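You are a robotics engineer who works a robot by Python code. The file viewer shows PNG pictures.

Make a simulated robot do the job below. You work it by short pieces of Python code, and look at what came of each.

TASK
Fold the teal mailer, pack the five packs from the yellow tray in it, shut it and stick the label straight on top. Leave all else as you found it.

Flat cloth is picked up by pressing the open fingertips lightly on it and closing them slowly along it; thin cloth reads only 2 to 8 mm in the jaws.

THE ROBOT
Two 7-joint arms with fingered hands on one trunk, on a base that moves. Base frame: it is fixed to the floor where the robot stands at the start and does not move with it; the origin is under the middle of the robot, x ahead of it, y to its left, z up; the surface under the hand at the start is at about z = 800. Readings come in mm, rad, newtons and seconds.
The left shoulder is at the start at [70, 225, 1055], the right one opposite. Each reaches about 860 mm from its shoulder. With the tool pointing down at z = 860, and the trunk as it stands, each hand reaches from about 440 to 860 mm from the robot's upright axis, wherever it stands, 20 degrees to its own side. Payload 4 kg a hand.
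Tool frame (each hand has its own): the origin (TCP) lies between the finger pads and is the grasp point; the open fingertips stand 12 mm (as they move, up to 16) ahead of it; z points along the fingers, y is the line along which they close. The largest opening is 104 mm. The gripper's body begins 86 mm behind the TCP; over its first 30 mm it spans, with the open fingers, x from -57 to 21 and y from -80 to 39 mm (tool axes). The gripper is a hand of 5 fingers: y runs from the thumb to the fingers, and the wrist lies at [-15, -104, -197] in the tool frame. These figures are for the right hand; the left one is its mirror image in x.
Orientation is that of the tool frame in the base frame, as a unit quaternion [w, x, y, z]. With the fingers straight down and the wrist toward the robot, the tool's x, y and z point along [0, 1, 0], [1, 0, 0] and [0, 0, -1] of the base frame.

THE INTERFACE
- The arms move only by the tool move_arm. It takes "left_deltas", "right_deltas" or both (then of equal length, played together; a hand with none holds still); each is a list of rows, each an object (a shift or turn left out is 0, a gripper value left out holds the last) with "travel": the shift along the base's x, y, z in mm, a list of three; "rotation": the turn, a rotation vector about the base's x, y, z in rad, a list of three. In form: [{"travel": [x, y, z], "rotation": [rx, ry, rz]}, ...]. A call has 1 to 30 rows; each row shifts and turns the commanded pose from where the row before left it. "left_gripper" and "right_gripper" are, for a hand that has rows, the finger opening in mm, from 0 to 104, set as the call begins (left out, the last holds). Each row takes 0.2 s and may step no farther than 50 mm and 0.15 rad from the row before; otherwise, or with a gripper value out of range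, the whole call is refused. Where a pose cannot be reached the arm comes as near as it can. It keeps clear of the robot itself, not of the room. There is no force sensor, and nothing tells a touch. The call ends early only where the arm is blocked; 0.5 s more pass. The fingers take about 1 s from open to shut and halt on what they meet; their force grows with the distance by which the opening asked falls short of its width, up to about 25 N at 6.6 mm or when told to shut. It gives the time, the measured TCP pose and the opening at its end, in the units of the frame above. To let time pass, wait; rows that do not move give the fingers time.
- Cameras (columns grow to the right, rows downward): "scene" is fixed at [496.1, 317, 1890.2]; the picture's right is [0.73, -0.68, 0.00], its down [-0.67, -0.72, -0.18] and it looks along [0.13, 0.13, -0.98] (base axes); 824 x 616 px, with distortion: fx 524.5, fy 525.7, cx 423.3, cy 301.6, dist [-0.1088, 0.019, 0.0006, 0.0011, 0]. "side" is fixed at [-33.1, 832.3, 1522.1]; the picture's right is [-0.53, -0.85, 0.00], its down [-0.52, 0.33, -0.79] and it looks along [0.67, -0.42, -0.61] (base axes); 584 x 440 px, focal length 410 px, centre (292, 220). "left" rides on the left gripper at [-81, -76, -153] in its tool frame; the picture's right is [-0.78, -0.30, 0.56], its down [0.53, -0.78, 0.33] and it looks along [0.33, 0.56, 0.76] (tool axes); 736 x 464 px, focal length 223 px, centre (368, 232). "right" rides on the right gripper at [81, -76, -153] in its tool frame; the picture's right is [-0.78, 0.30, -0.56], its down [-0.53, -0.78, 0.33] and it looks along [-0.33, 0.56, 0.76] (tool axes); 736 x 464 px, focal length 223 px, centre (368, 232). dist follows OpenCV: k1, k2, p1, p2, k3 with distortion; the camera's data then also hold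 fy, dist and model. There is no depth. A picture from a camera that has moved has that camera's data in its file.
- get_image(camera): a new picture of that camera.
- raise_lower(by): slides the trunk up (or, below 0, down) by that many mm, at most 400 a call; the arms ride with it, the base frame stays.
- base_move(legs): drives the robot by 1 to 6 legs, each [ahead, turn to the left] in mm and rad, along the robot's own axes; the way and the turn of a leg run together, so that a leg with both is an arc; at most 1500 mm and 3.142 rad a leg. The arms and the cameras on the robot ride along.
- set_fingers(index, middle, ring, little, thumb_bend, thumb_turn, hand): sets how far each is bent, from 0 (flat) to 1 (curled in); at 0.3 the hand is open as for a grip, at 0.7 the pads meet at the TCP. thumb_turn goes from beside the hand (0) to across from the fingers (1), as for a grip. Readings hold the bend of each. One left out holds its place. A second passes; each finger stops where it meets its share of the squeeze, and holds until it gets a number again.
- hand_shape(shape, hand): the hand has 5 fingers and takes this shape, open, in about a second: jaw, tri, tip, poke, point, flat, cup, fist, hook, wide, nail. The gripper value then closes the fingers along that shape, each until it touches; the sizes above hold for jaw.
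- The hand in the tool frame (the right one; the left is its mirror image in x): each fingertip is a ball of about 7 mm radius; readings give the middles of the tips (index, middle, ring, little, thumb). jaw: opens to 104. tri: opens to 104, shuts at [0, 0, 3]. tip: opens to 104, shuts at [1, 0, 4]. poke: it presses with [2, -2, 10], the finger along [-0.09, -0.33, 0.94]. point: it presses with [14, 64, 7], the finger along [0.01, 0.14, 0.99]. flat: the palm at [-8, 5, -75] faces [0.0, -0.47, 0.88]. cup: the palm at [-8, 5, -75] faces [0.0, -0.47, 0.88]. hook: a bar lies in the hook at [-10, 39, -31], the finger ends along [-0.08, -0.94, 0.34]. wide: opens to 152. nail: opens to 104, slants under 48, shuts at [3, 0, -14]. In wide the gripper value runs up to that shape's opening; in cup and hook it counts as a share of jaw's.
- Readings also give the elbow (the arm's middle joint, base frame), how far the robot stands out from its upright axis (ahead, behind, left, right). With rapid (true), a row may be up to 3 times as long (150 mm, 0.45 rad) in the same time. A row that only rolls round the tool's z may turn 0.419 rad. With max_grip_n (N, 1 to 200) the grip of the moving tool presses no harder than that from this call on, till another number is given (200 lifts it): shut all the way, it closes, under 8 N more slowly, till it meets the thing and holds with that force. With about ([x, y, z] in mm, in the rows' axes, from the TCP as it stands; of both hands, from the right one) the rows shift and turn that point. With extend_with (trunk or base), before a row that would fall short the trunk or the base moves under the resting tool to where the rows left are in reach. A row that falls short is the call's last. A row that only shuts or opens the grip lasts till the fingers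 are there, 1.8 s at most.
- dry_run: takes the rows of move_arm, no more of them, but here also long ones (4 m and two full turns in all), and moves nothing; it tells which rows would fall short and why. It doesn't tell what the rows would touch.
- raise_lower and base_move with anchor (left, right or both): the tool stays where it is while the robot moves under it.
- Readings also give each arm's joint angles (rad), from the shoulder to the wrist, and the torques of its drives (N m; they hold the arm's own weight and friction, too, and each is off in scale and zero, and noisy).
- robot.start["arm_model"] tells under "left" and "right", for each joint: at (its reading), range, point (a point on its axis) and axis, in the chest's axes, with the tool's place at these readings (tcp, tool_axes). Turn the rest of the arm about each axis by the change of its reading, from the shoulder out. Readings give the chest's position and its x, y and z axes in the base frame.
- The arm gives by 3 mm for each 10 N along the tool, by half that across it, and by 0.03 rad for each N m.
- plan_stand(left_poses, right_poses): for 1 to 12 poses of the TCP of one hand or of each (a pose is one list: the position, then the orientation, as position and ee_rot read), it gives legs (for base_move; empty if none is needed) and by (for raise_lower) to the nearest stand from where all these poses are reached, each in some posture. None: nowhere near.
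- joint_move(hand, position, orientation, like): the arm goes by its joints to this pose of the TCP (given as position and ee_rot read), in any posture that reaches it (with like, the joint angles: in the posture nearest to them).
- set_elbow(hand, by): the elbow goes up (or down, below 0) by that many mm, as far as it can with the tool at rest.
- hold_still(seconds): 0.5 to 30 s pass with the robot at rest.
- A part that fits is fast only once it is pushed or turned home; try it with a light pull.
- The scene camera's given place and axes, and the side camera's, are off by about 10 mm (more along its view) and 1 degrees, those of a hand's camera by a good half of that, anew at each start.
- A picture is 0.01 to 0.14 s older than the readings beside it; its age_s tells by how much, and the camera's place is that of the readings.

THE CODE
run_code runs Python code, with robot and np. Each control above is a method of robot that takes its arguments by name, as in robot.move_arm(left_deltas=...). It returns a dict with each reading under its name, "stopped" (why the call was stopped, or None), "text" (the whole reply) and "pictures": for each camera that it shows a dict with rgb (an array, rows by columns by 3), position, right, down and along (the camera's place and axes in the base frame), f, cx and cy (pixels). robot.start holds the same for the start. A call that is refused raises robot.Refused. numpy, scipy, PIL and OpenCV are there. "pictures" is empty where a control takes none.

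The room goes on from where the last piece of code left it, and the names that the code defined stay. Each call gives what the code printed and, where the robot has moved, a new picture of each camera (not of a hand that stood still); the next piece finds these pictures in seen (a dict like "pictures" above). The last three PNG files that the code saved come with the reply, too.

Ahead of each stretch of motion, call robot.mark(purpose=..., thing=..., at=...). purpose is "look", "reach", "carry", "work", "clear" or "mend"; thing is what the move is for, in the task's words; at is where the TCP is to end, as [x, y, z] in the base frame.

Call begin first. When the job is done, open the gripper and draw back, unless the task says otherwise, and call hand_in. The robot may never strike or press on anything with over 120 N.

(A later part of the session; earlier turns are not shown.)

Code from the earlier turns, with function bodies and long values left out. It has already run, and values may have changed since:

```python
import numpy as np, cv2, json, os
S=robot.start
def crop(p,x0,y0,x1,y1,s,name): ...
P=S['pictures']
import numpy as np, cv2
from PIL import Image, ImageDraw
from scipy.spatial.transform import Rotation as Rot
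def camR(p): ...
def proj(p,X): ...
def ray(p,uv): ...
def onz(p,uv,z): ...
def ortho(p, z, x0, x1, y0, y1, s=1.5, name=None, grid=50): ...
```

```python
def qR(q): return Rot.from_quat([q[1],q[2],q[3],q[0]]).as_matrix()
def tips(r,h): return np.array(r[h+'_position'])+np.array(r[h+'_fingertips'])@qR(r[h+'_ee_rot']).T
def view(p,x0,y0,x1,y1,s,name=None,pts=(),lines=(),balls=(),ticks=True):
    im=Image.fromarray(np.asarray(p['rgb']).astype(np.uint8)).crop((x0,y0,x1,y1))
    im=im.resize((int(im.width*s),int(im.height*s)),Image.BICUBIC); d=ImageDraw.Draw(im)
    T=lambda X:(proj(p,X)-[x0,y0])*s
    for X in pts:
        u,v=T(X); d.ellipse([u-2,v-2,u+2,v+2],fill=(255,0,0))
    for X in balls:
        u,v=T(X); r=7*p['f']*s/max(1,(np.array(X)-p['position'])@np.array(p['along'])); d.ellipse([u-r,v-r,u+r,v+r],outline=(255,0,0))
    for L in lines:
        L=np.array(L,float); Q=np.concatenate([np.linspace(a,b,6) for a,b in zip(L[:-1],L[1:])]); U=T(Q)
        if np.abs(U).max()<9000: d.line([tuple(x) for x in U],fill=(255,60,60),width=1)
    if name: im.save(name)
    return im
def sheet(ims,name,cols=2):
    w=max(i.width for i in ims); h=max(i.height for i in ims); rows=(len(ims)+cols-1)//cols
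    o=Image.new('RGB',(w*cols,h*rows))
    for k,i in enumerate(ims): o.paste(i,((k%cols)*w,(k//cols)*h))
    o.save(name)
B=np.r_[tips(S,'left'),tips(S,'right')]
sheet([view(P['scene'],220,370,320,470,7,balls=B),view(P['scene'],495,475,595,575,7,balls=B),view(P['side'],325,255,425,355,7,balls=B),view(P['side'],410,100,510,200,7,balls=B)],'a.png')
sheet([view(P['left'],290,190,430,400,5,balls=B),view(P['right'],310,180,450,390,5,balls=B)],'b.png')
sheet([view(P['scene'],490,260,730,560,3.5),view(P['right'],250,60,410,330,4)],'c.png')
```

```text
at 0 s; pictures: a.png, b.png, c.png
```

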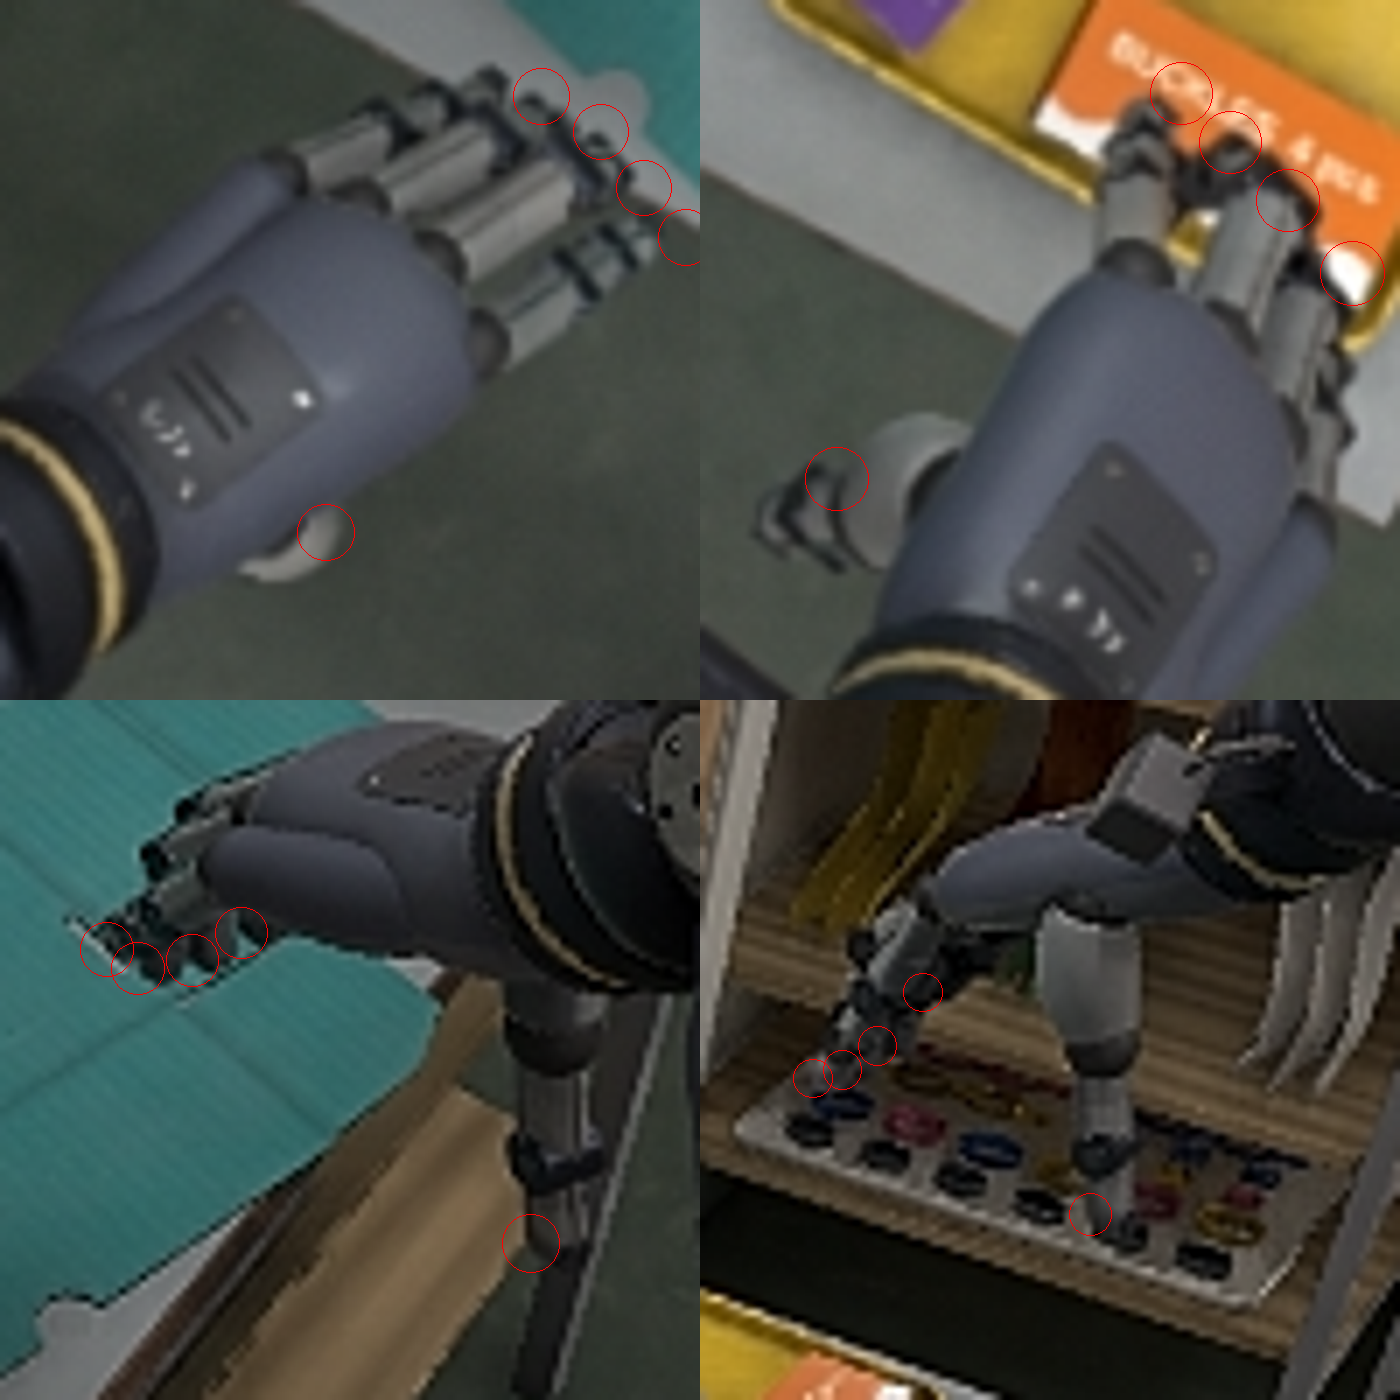

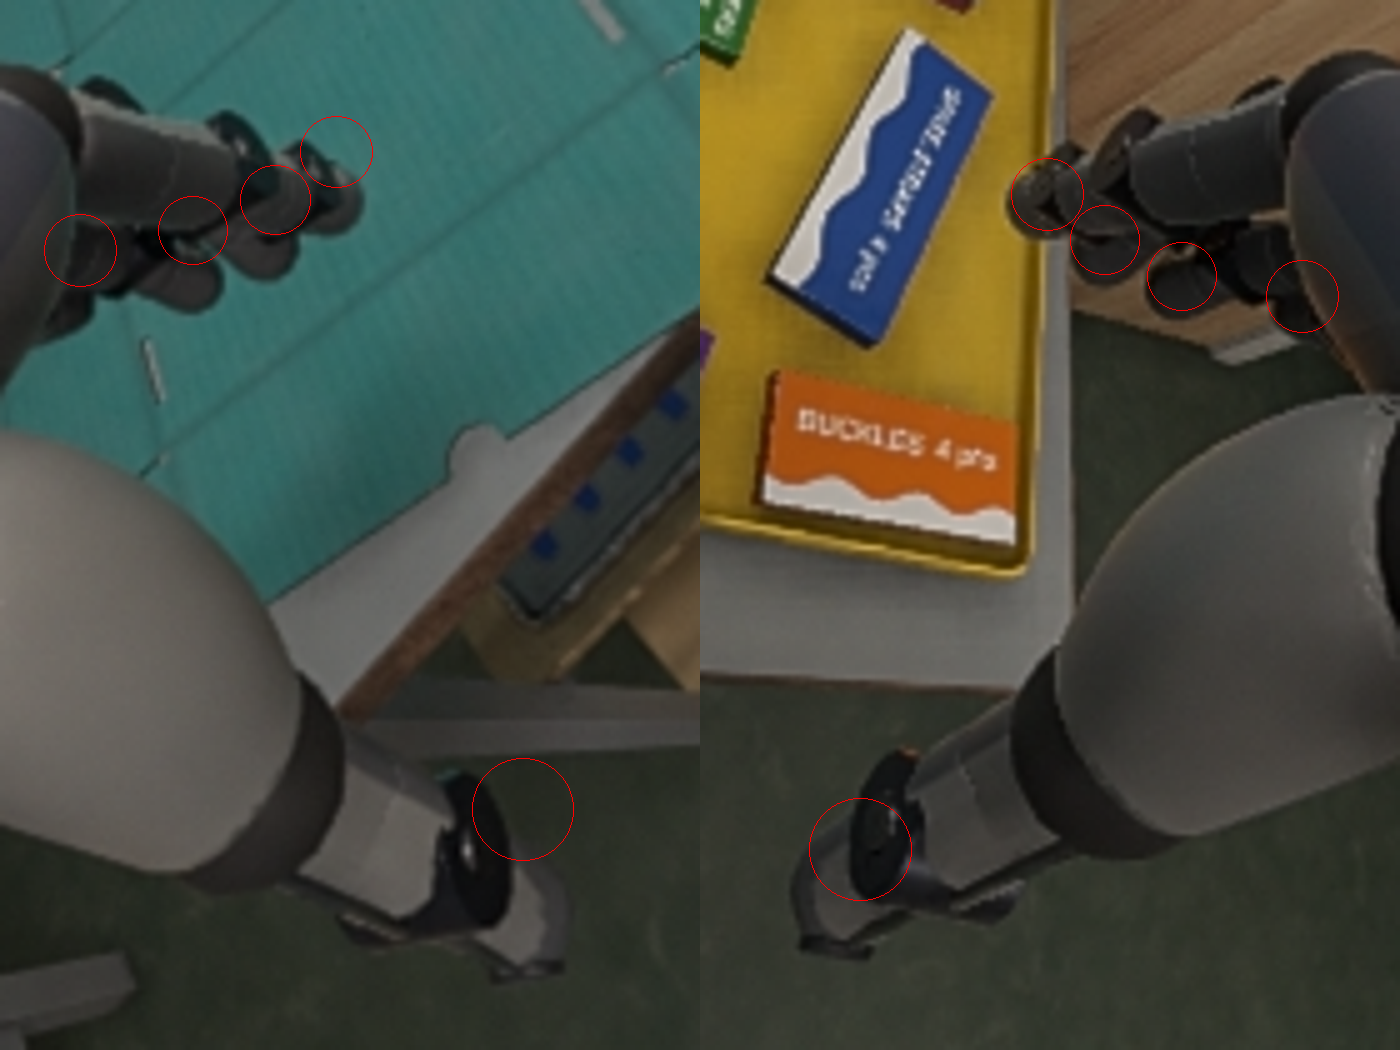

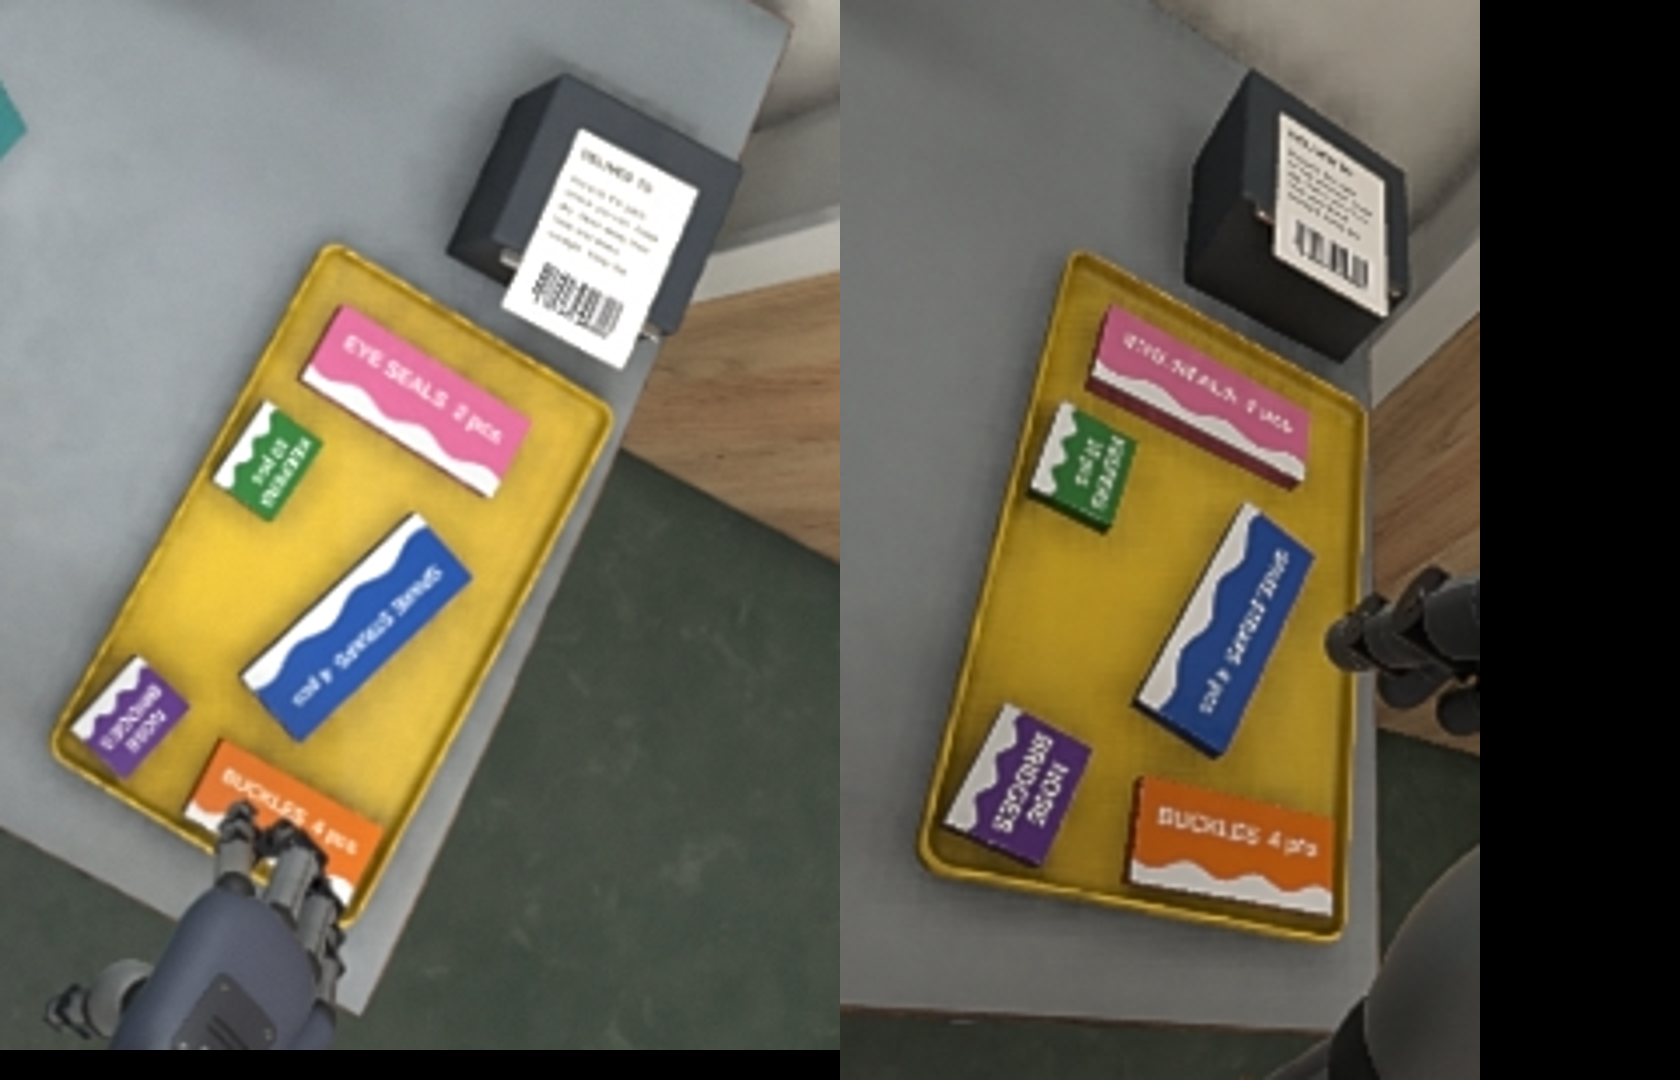

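```python
view(P['side'],280,125,480,245,7,'a.png')
view(P['left'],390,0,700,60,5,'b.png')
sheet([view(P['side'],80,235,130,285,10),view(P['side'],275,390,325,440,10),view(P['scene'],215,330,265,380,10),view(P['scene'],690,240,740,290,10),view(P['left'],225,165,275,215,10),view(P['side'],295,120,345,170,10)],'c.png',3)
```

```text
at 0 s; pictures: a.png, b.png, c.png
```

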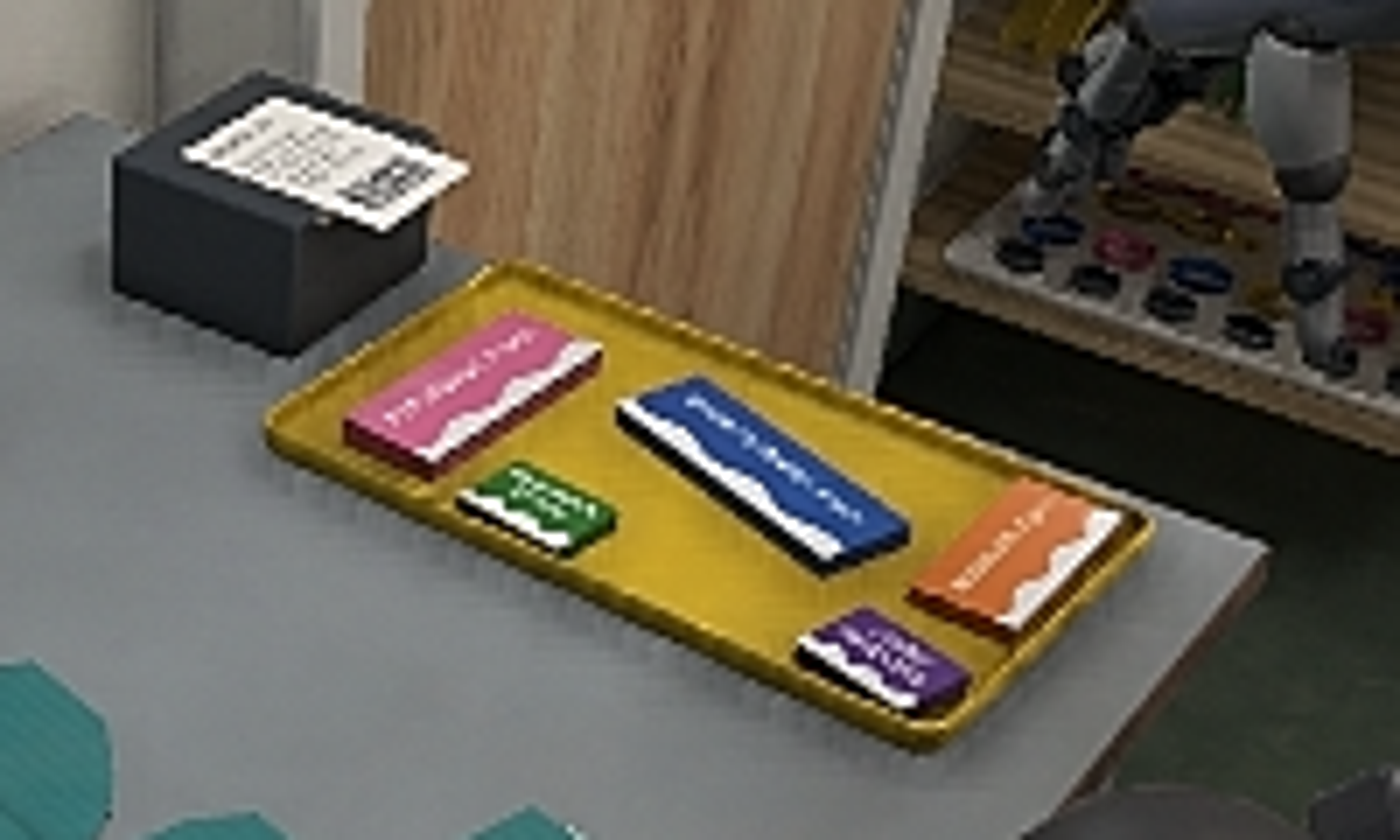

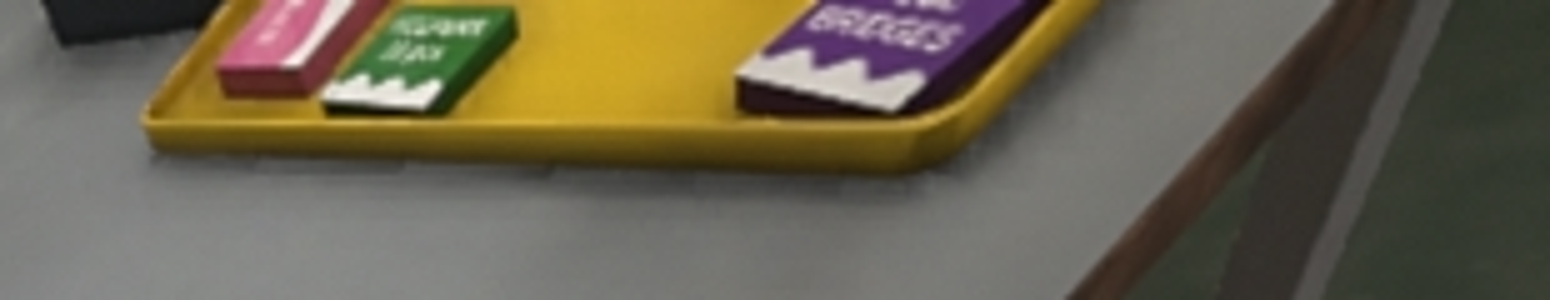

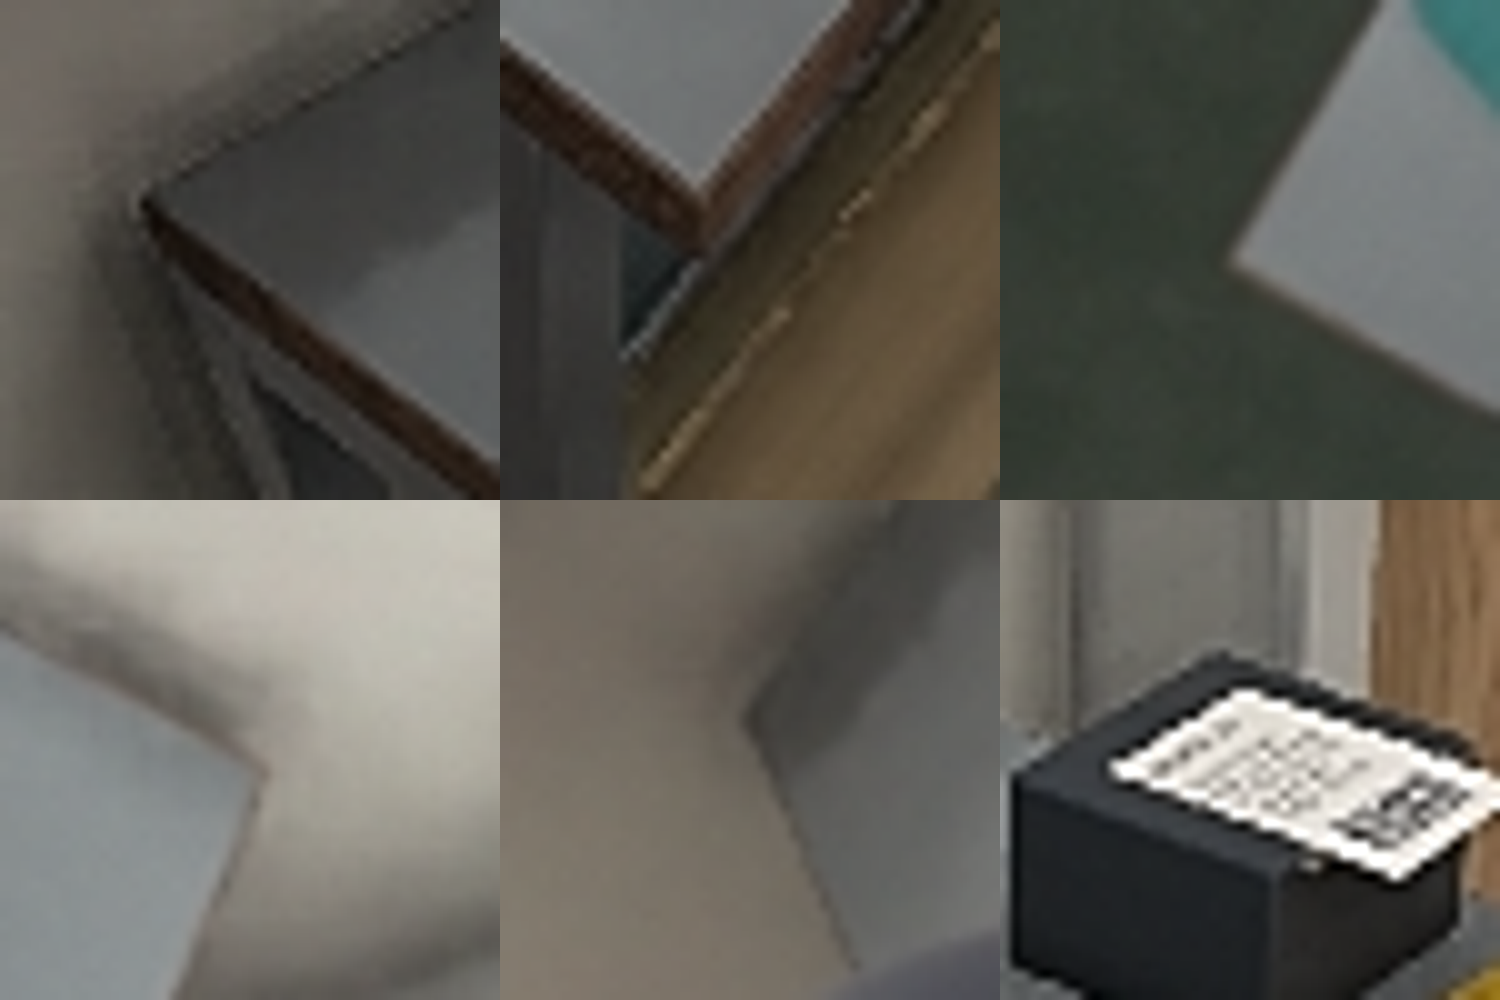

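```python
from scipy.optimize import least_squares
OBS=[]  # (name, cam, picture, uv, sigma)
def add(pic,cam,org,s,d,sig=0.5,off=(0,0)):
    for n,uv in d.items(): OBS.append((n,cam,pic,(np.array(uv,float)-off)/s+org,sig))
add(P['scene'],'scene',(230,170),4,dict(RIb=(972,908),RIf=(799,1104),ROb=(868,797),ROf=(680,1010),RBE=(923,704),RD=(1071,508),RL=(1016,388),RB=(763,695),RF=(566,909),RFE=(592,1076),LB=(447,408),LF=(253,610),LIb=(238,234),LIf=(64,409),LD=(611,103),LBE=(432,257),LFE=(94,603),sRb=(707,740),sRf=(607,848),sLb=(409,464),sLf=(308,569),Nr=(329,876)))
add(P['side'],'side',(160,200),5.5,dict(RIb=(1078,221),RBE=(860,226),RD=(686,106),RL=(553,128),RB=(832,340),RF=(1045,541),RFE=(1254,542),LB=(403,572),LF=(610,818),LIb=(66,777),LIf=(229,1036),LD=(91,384),LBE=(199,570),LFE=(546,1025),sRb=(869,392),sRf=(985,496),sLb=(460,621),sLf=(567,746),Nr=(988,779)))
add(P['left'],'left',(260,80),5,dict(RIb=(975,84),RIf=(1251,259),ROb=(785,238),ROf=(1025,459),RBE=(699,195),RD=(561,96),RL=(450,172),RB=(626,376),RF=(815,622),RFE=(1115,597),LF=(315,1008),LD=(110,553),sRb=(654,436),sRf=(749,562),sLf=(303,920),Nr=(656,990)))
add(P['right'],'right',(0,0),4.5,dict(RIb=(877,872),RIf=(561,1246),ROb=(605,718),ROf=(115,1147),RBE=(696,591),RD=(899,374),RL=(763,215),RB=(266,552),sRb=(105,620)))
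add(P['scene'],'scene',(490,260),3.5,dict(p1=(342,305),p2=(531,420),p3=(492,497),p4=(303,378),g1=(270,401),g2=(324,440),g3=(272,521),g4=(216,482),b1=(416,512),b2=(473,578),b3=(299,741),b4=(243,676),v1=(136,655),v2=(189,707),v3=(126,780),v4=(72,729),o1=(222,740),o2=(384,826),o4=(187,813),l1=(581,129),l2=(698,189),l3=(622,368),l4=(502,306),d4=(447,252),dt2=(742,164),Tnr=(359,1015)))
add(P['right'],'right',(250,60),4,dict(p1=(1112,305),p2=(1310,413),p3=(1305,479),p4=(1094,371),g1=(1063,402),g2=(1137,436),g3=(1108,523),g4=(1031,486),b1=(1249,503),b2=(1315,555),b3=(1222,749),b4=(1137,701),v1=(1004,703),v2=(1093,742),v3=(1042,860),v4=(946,820),o1=(1143,776),o2=(1333,817),o3=(1332,914),o4=(1132,879),l1=(1281,113),l2=(1384,184),l3=(1387,316),l4=(1275,255),d4=(1187,280)),off=(840,0))
add(P['side'],'side',(280,125),7,dict(p1=(343,419),p2=(517,310),p3=(603,346),p4=(430,461),g1=(457,495),g2=(514,458),g3=(616,512),g4=(562,548),b1=(615,405),b2=(693,374),b3=(910,523),b4=(828,560),v1=(796,640),v2=(863,604),v3=(972,673),v4=(908,709),o1=(910,590),o2=(1020,476),o3=(1122,513),o4=(1010,630),l1=(181,152),l2=(277,96),l3=(471,168),l4=(382,231),d4=(288,357),dt2=(260,68),Tnr=(1268,547)),0.6)
add(P['left'],'left',(390,0),5,dict(p1=(216,68),p4=(303,68),g1=(322,99),g2=(399,6),g3=(516,9),g4=(428,109),v1=(734,72),v4=(899,112),d4=(62,46)),0.6)
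add(P['side'],'side',(80,235),10,dict(Tfl=(145,205)),0.8); add(P['left'],'left',(225,165),10,dict(Tfl=(245,215)),0.8)
add(P['side'],'side',(275,390),10,dict(Tnl=(203,203)),0.6); add(P['scene'],'scene',(215,330),10,dict(Tnl=(228,265)),0.6)
add(P['scene'],'scene',(690,240),10,dict(Tfr=(268,272)),0.6); add(P['side'],'side',(280,125),7,dict(Tfr=(85,112)),1)
FIX={}
for h in ('left','right'):
    for i,t in enumerate(tips(S,h)): FIX[f'{h}{i}_0']=t
add(P['left'],'left',(290,190),5,{'left0_0':(327,200),'left1_0':(264,245),'left2_0':(188,278),'left4_0':(522,918)},1.2)
add(P['right'],'right',(310,180),5,{'right0_0':(342,203),'right1_0':(404,248),'right2_0':(480,285),'right4_0':(140,897)},1.2)
add(P['side'],'side',(325,255),7,{'left1_0':(140,255),'left2_0':(197,255),'left3_0':(258,235),'left4_0':(555,535)},1.2)
add(P['side'],'side',(410,100),7,{'right4_0':(405,505),'right0_0':(122,372)},1.2)
add(P['scene'],'scene',(495,475),7,{'right4_0':(85,515)},1.5)
add(P['scene'],'scene',(220,370),7,{'left0_0':(630,240),'left3_0':(485,95)},1.5)
CAMS=['scene','side','left','right']
CAL={c:np.zeros(6) for c in CAMS}
def cal(p,c,x=None):
    x=CAL[c] if x is None else x
    R=camR(p); q=dict(p); q['position']=np.array(p['position'])+x[:3]@R
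    R2=Rot.from_rotvec(x[3:]).as_matrix()@R
    q['right'],q['down'],q['along']=R2; return q
def tri(obs):
    A=np.zeros((3,3)); b=np.zeros(3)
    for p,uv in obs:
        d=ray(p,[uv])[0]; M=np.eye(3)-np.outer(d,d); A+=M; b+=M@p['position']
    return np.linalg.solve(A,b)
FLAT=['RB','RF','LB','LF','sRb','sRf','sLb','sLf']; TAB=['Tnr','Tnl','Tfl','Tfr','d4']
def BA(verbose=True):
    global PT,ZT
    names=sorted({o[0] for o in OBS if o[0] not in FIX})
    X0=np.array([tri([(cal(o[2],o[1]),o[3]) for o in OBS if o[0]==n]) for n in names])
    ix={n:i for i,n in enumerate(names)}
    groups={}
    for o in OBS: groups.setdefault(id(o[2]),[]).append(o)
    def res(x):
        C={c:x[6*i:6*i+6]*[1,1,1,.001,.001,.001] for i,c in enumerate(CAMS)}; zt=x[24]; X=x[25:].reshape(-1,3); r=[]
        for g in groups.values():
            q=cal(g[0][2],g[0][1],C[g[0][1]])
            W=np.array([FIX[o[0]] if o[0] in FIX else X[ix[o[0]]] for o in g])
            r.append(((proj(q,W)-np.array([o[3] for o in g]))/np.array([o[4] for o in g])[:,None]).ravel())
        for c in CAMS:
            k=1 if c in('scene','side') else 0.55
            r.append(C[c]/(k*np.array([8,8,14,.014,.014,.014])))
        r.append([(X[ix[n],2]-zt-2)/0.7 for n in FLAT]); r.append([(X[ix[n],2]-zt)/0.7 for n in TAB]); r.append([(zt-800)/5])
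        return np.concatenate(r)
    x0=np.r_[np.concatenate([CAL[c]*[1,1,1,1000,1000,1000] for c in CAMS]),800,X0.ravel()]
    s=least_squares(res,x0,loss='soft_l1',f_scale=2)
    for i,c in enumerate(CAMS): CAL[c]=s.x[6*i:6*i+6]*[1,1,1,.001,.001,.001]
    ZT=s.x[24]; PT={n:s.x[25:].reshape(-1,3)[i] for n,i in ix.items()}
    cov=np.linalg.inv(s.jac.T@s.jac); sd=np.sqrt(np.diag(cov))
    print('rms',np.sqrt(np.mean(s.fun**2)),'zt',ZT,'+-',sd[24])
    for c in CAMS: print(c,np.round(CAL[c],4))
    if verbose:
        for n in names: print(n,np.round(PT[n],1),np.round(sd[25+3*ix[n]:28+3*ix[n]],1))
    for o in OBS:
        e=proj(cal(o[2],o[1]),FIX.get(o[0],PT.get(o[0])))-o[3]
        if np.linalg.norm(e)>1.3: print('res',o[0],o[1],np.round(e,1))
BA()
```

```text
rms 2.5366627932841705 zt 797.1932829969613 +- 1.5953770979657336
scene [ 6.00280e+00  3.20140e+00  1.04107e+01 -6.60000e-03 -4.40000e-03
  1.03000e-02]
side [-9.2539e+00  1.3289e+00 -2.5290e+00  2.4000e-03 -8.0000e-04  2.7000e-03]
left [ 1.4474e+00 -8.1294e+00  6.6726e+00 -8.8000e-03  5.5000e-03  1.3400e-02]
right [ 1.2782e+00 -2.8595e+00  7.7848e+00  5.7000e-03 -2.0000e-03 -2.4000e-03]
LB [561.1 626.2 799.4] [1.8 1.6 1.7]
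LBE [609.3 696.6 797.3] [2.1 1.9 2.6]
LD [739.3 697.4 796.9] [2.5 2.  2.5]
LF [414.1 612.2 799.1] [1.3 1.5 1.7]
LFE [353.8 671.9 800.9] [1.4 1.7 2.4]
LIb [539.2 777.6 799.1] [2.  2.1 2.6]
LIf [407.5 765.3 800.6] [1.7 2.1 2.5]
Nr [354.6 481.8 798.4] [1.1 1.1 2. ]
RB [581.3 400.8 799.8] [1.5 1.  1.7]
RBE [641.1 340.7 798.5] [1.6 1.  1.9]
RD [768.5 363.8 798.9] [2.2 1.2 2.1]
RF [435.  387.7 798.9] [1.1 0.9 1.7]
RFE [388.6 316.6 798.3] [1.1 0.9 2.1]
RIb [588.2 247.7 798.7] [1.4 0.9 1.8]
RIf [457.3 235.7 797.8] [1.  0.8 1.7]
RL [792.4 430.3 797.5] [2.3 1.3 2.2]
ROb [587.6 325.5 798.8] [1.4 0.9 1.9]
ROf [442.9 311.8 798.2] [1.  0.8 1.7]
Tfl [901.4 858.7 797. ] [4.8 3.1 1.8]
Tfr [1178.3   83.6  797.2] [4.4 2.4 1.7]
Tnl [280.7 637.5 797.1] [1.3 1.7 1.7]
Tnr [ 556.6 -135.5  797.2] [1.6 2.  1.7]
b1 [778.1  46.1 810.6] [2.4 1.7 2.8]
b2 [776.   -2.2 811.7] [2.4 1.8 2.9]
b3 [636.1   4.2 814.6] [1.8 1.7 3. ]
b4 [637.6  50.3 809.6] [1.8 1.4 2.9]
d4 [907.1 139.3 797. ] [2.8 1.6 1.7]
dt2 [1043.9   66.1  873.4] [4.  2.4 4.2]
g1 [759.5 151.6 809.8] [2.1 1.3 2.2]
g2 [767.  113.9 812.5] [2.1 1.3 2.2]
g3 [711.1 102.3 811.9] [1.9 1.3 2.1]
g4 [703.  140.6 811.1] [1.9 1.2 2.1]
l1 [988.2 146.  871.8] [3.1 1.7 2.6]
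l2 [1015.2   73.3  869.9] [3.3 1.9 2.7]
l3 [906.2  35.7 870.9] [2.7 1.8 2.5]
l4 [880.5 107.1 869.8] [2.6 1.5 2.4]
o1 [605.   33.2 810.3] [1.7 1.5 3. ]
o2 [638.7 -65.1 811.8] [1.9 2.  3.1]
o3 [591.9 -79.3 814.5] [2.6 3.5 4.8]
o4 [562.2  17.7 809.3] [1.5 1.5 3. ]
p1 [830.5 161.6 814.5] [2.4 1.4 2.3]
p2 [865.5  36.8 813.6] [2.8 1.8 2.9]
p3 [816.1  22.8 814.9] [2.5 1.8 2.8]
p4 [782.9 148.1 814. ] [2.2 1.3 2.2]
sLb [526.2 617.2 799.2] [1.7 1.6 1.7]
sLf [450.3 609.8 799.2] [1.4 1.5 1.7]
sRb [545.4 403.  799.4] [1.3 0.9 1.7]
sRf [469.9 395.9 799. ] [1.2 0.9 1.7]
v1 [600.9 101.5 813.5] [1.4 1.1 2. ]
v2 [604.   61.1 815.5] [1.7 1.4 3.1]
v3 [549.5  56.1 812.8] [1.4 1.3 3.1]
v4 [546.1  96.2 811.4] [1.2 1.  1.9]
res d4 left [27.3 -2.7]
res left0_0 left [1.3 0.4]
res left1_0 left [1.2 0.9]
res left4_0 left [-1.3 -0.8]
res left1_0 side [11.6 -1. ]
res left2_0 side [-4.2  0.1]
res left3_0 side [-17.2   0.3]
res right0_0 side [ 1.8 -0. ]
res left0_0 scene [-0.   1.4]
res left3_0 scene [-0.2  1.4]
at 0 s; pictures: none, as the robot has not moved
```

```python
OBS[:]=[o for o in OBS if not((o[0]=='d4' and o[1]=='left') or (o[1]=='side' and o[0] in('left1_0','left2_0','left3_0')))]
add(P['side'],'side',(325,255),7,{'left2_0':(142,257),'left1_0':(197,255),'left0_0':(258,235)},1.2)
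BA(False)
for n in PT: print(n,np.round(PT[n],1),end='; ')
c0=(PT['sRb']+PT['sRf']+PT['sLb']+PT['sLf'])/4
e=(PT['LIb']+PT['LIf']-PT['RIb']-PT['RIf']); yaw0=np.arctan2(-e[0],e[1]); print('\n',c0,np.degrees(yaw0))
def orthoF(p,c,yaw,z,a0,a1,b0,b1,s,name=None,step=20):
    A=np.arange(a1,a0,-1/s); Bq=np.arange(b1,b0,-1/s); Bg,Ag=np.meshgrid(Bq,A)
    X=c[0]+Ag*np.cos(yaw)-Bg*np.sin(yaw); Y=c[1]+Ag*np.sin(yaw)+Bg*np.cos(yaw)
    uv=(proj(p,np.stack([X,Y,np.full_like(X,z)],-1))-0.5).astype(np.float32)
    im=cv2.remap(np.asarray(p['rgb']).astype(np.uint8),uv[...,0],uv[...,1],cv2.INTER_CUBIC)
    for a in range(int(np.ceil(a0/step)*step),int(a1),step):
        r=int(round((a1-a)*s)); cv2.putText(im,str(a),(2,r+4),0,0.4,(255,255,0),1)
        for b in range(int(np.ceil(b0/step)*step),int(b1),step): cv2.circle(im,(int(round((b1-b)*s)),r),1,(255,0,0),-1)
    for b in range(int(np.ceil(b0/step)*step),int(b1),step): cv2.putText(im,str(b),(int((b1-b)*s)-12,12),0,0.35,(255,255,0),1)
    if name: Image.fromarray(im).save(name)
    return Image.fromarray(im)
orthoF(cal(P['scene'],'scene'),c0,yaw0,ZT+2,-170,380,-290,290,2.5,'a.png')
orthoF(cal(P['right'],'right'),c0,yaw0,ZT+2,-90,370,-290,10,3.5,'b.png')
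orthoF(cal(P['left'],'left'),c0,yaw0,ZT+2,-170,180,-290,130,3.5,'c.png')
```

```text
rms 0.5376338983417569 zt 799.4786790761194 +- 1.5370695768501776
scene [ 6.16560e+00  2.53910e+00  1.32473e+01 -4.10000e-03 -2.80000e-03
  1.25000e-02]
side [-4.1968e+00 -4.2000e-01 -4.6850e-01  4.1000e-03  2.0000e-03  3.9000e-03]
left [ 1.7336e+00 -9.7736e+00  4.9688e+00 -4.2000e-03  5.3000e-03  1.4400e-02]
right [ 1.5760e+00 -3.1599e+00  7.0530e+00  6.9000e-03  5.0000e-04  2.0000e-04]
res left0_0 left [1.  1.1]
res left1_0 left [1.1 1.4]
res left4_0 left [-2.3 -1.3]
res right0_0 side [ 1.5 -0.1]
res left2_0 side [2.2 0.3]
res left1_0 side [ 2.  -0.5]
res left0_0 side [ 0.4 -1.5]
LB [558.1 624.4 801.6]; LBE [606.  694.5 799.3]; LD [735.4 695.8 798.6]; LF [411.8 610.1 801.5]; LFE [351.7 669.2 803.3]; LIb [536.1 774.9 801.2]; LIf [404.9 762.3 802.8]; Nr [352.9 480.1 801. ]; RB [578.8 400.1 801.9]; RBE [638.6 340.5 800.2]; RD [765.4 363.8 800.3]; RF [433.2 386.8 801.2]; RFE [387.3 315.9 800.7]; RIb [586.1 247.8 800.5]; RIf [455.8 235.5 800.1]; RL [789.  430.  798.9]; ROb [585.3 325.3 800.6]; ROf [441.3 311.2 800.6]; Tfl [895.7 856.9 799.3]; Tfr [1173.    86.2  799.4]; Tnl [279.  634.9 799.4]; Tnr [ 555.6 -133.8  799.4]; b1 [775.8  47.4 811.7]; b2 [ 7.739e+02 -8.000e-01  8.127e+02]; b3 [634.6   5.2 815.8]; b4 [635.9  51.2 811. ]; d4 [902.9 139.3 799.5]; dt2 [1040.4   68.1  874. ]; g1 [757.1 152.6 810.8]; g2 [764.7 115.  813.4]; g3 [709.1 103.3 813. ]; g4 [700.9 141.4 812.3]; l1 [984.9 147.4 872.2]; l2 [1012.1   75.   870.1]; l3 [903.6  37.3 871.4]; l4 [877.7 108.4 870.5]; o1 [603.5  34.  811.7]; o2 [637.3 -63.9 812.9]; o3 [591.  -78.4 815.3]; o4 [560.9  18.5 810.7]; p1 [827.8 162.7 815.2]; p2 [862.9  38.3 814.5]; p3 [813.8  24.2 815.8]; p4 [780.5 149.1 815. ]; sLb [523.5 615.3 801.5]; sLf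 [447.9 607.8 801.5]; sRb [543.1 402.2 801.6]; sRf [467.9 395.  801.3]; v1 [599.3 102.2 815. ]; v2 [602.4  61.9 817. ]; v3 [548.1  56.8 814.3]; v4 [544.7  96.9 813.1]; 
 [495.59374975 505.06556317 801.48249609] 5.465851762062361
at 0 s; pictures: a.png, b.png, c.png
```

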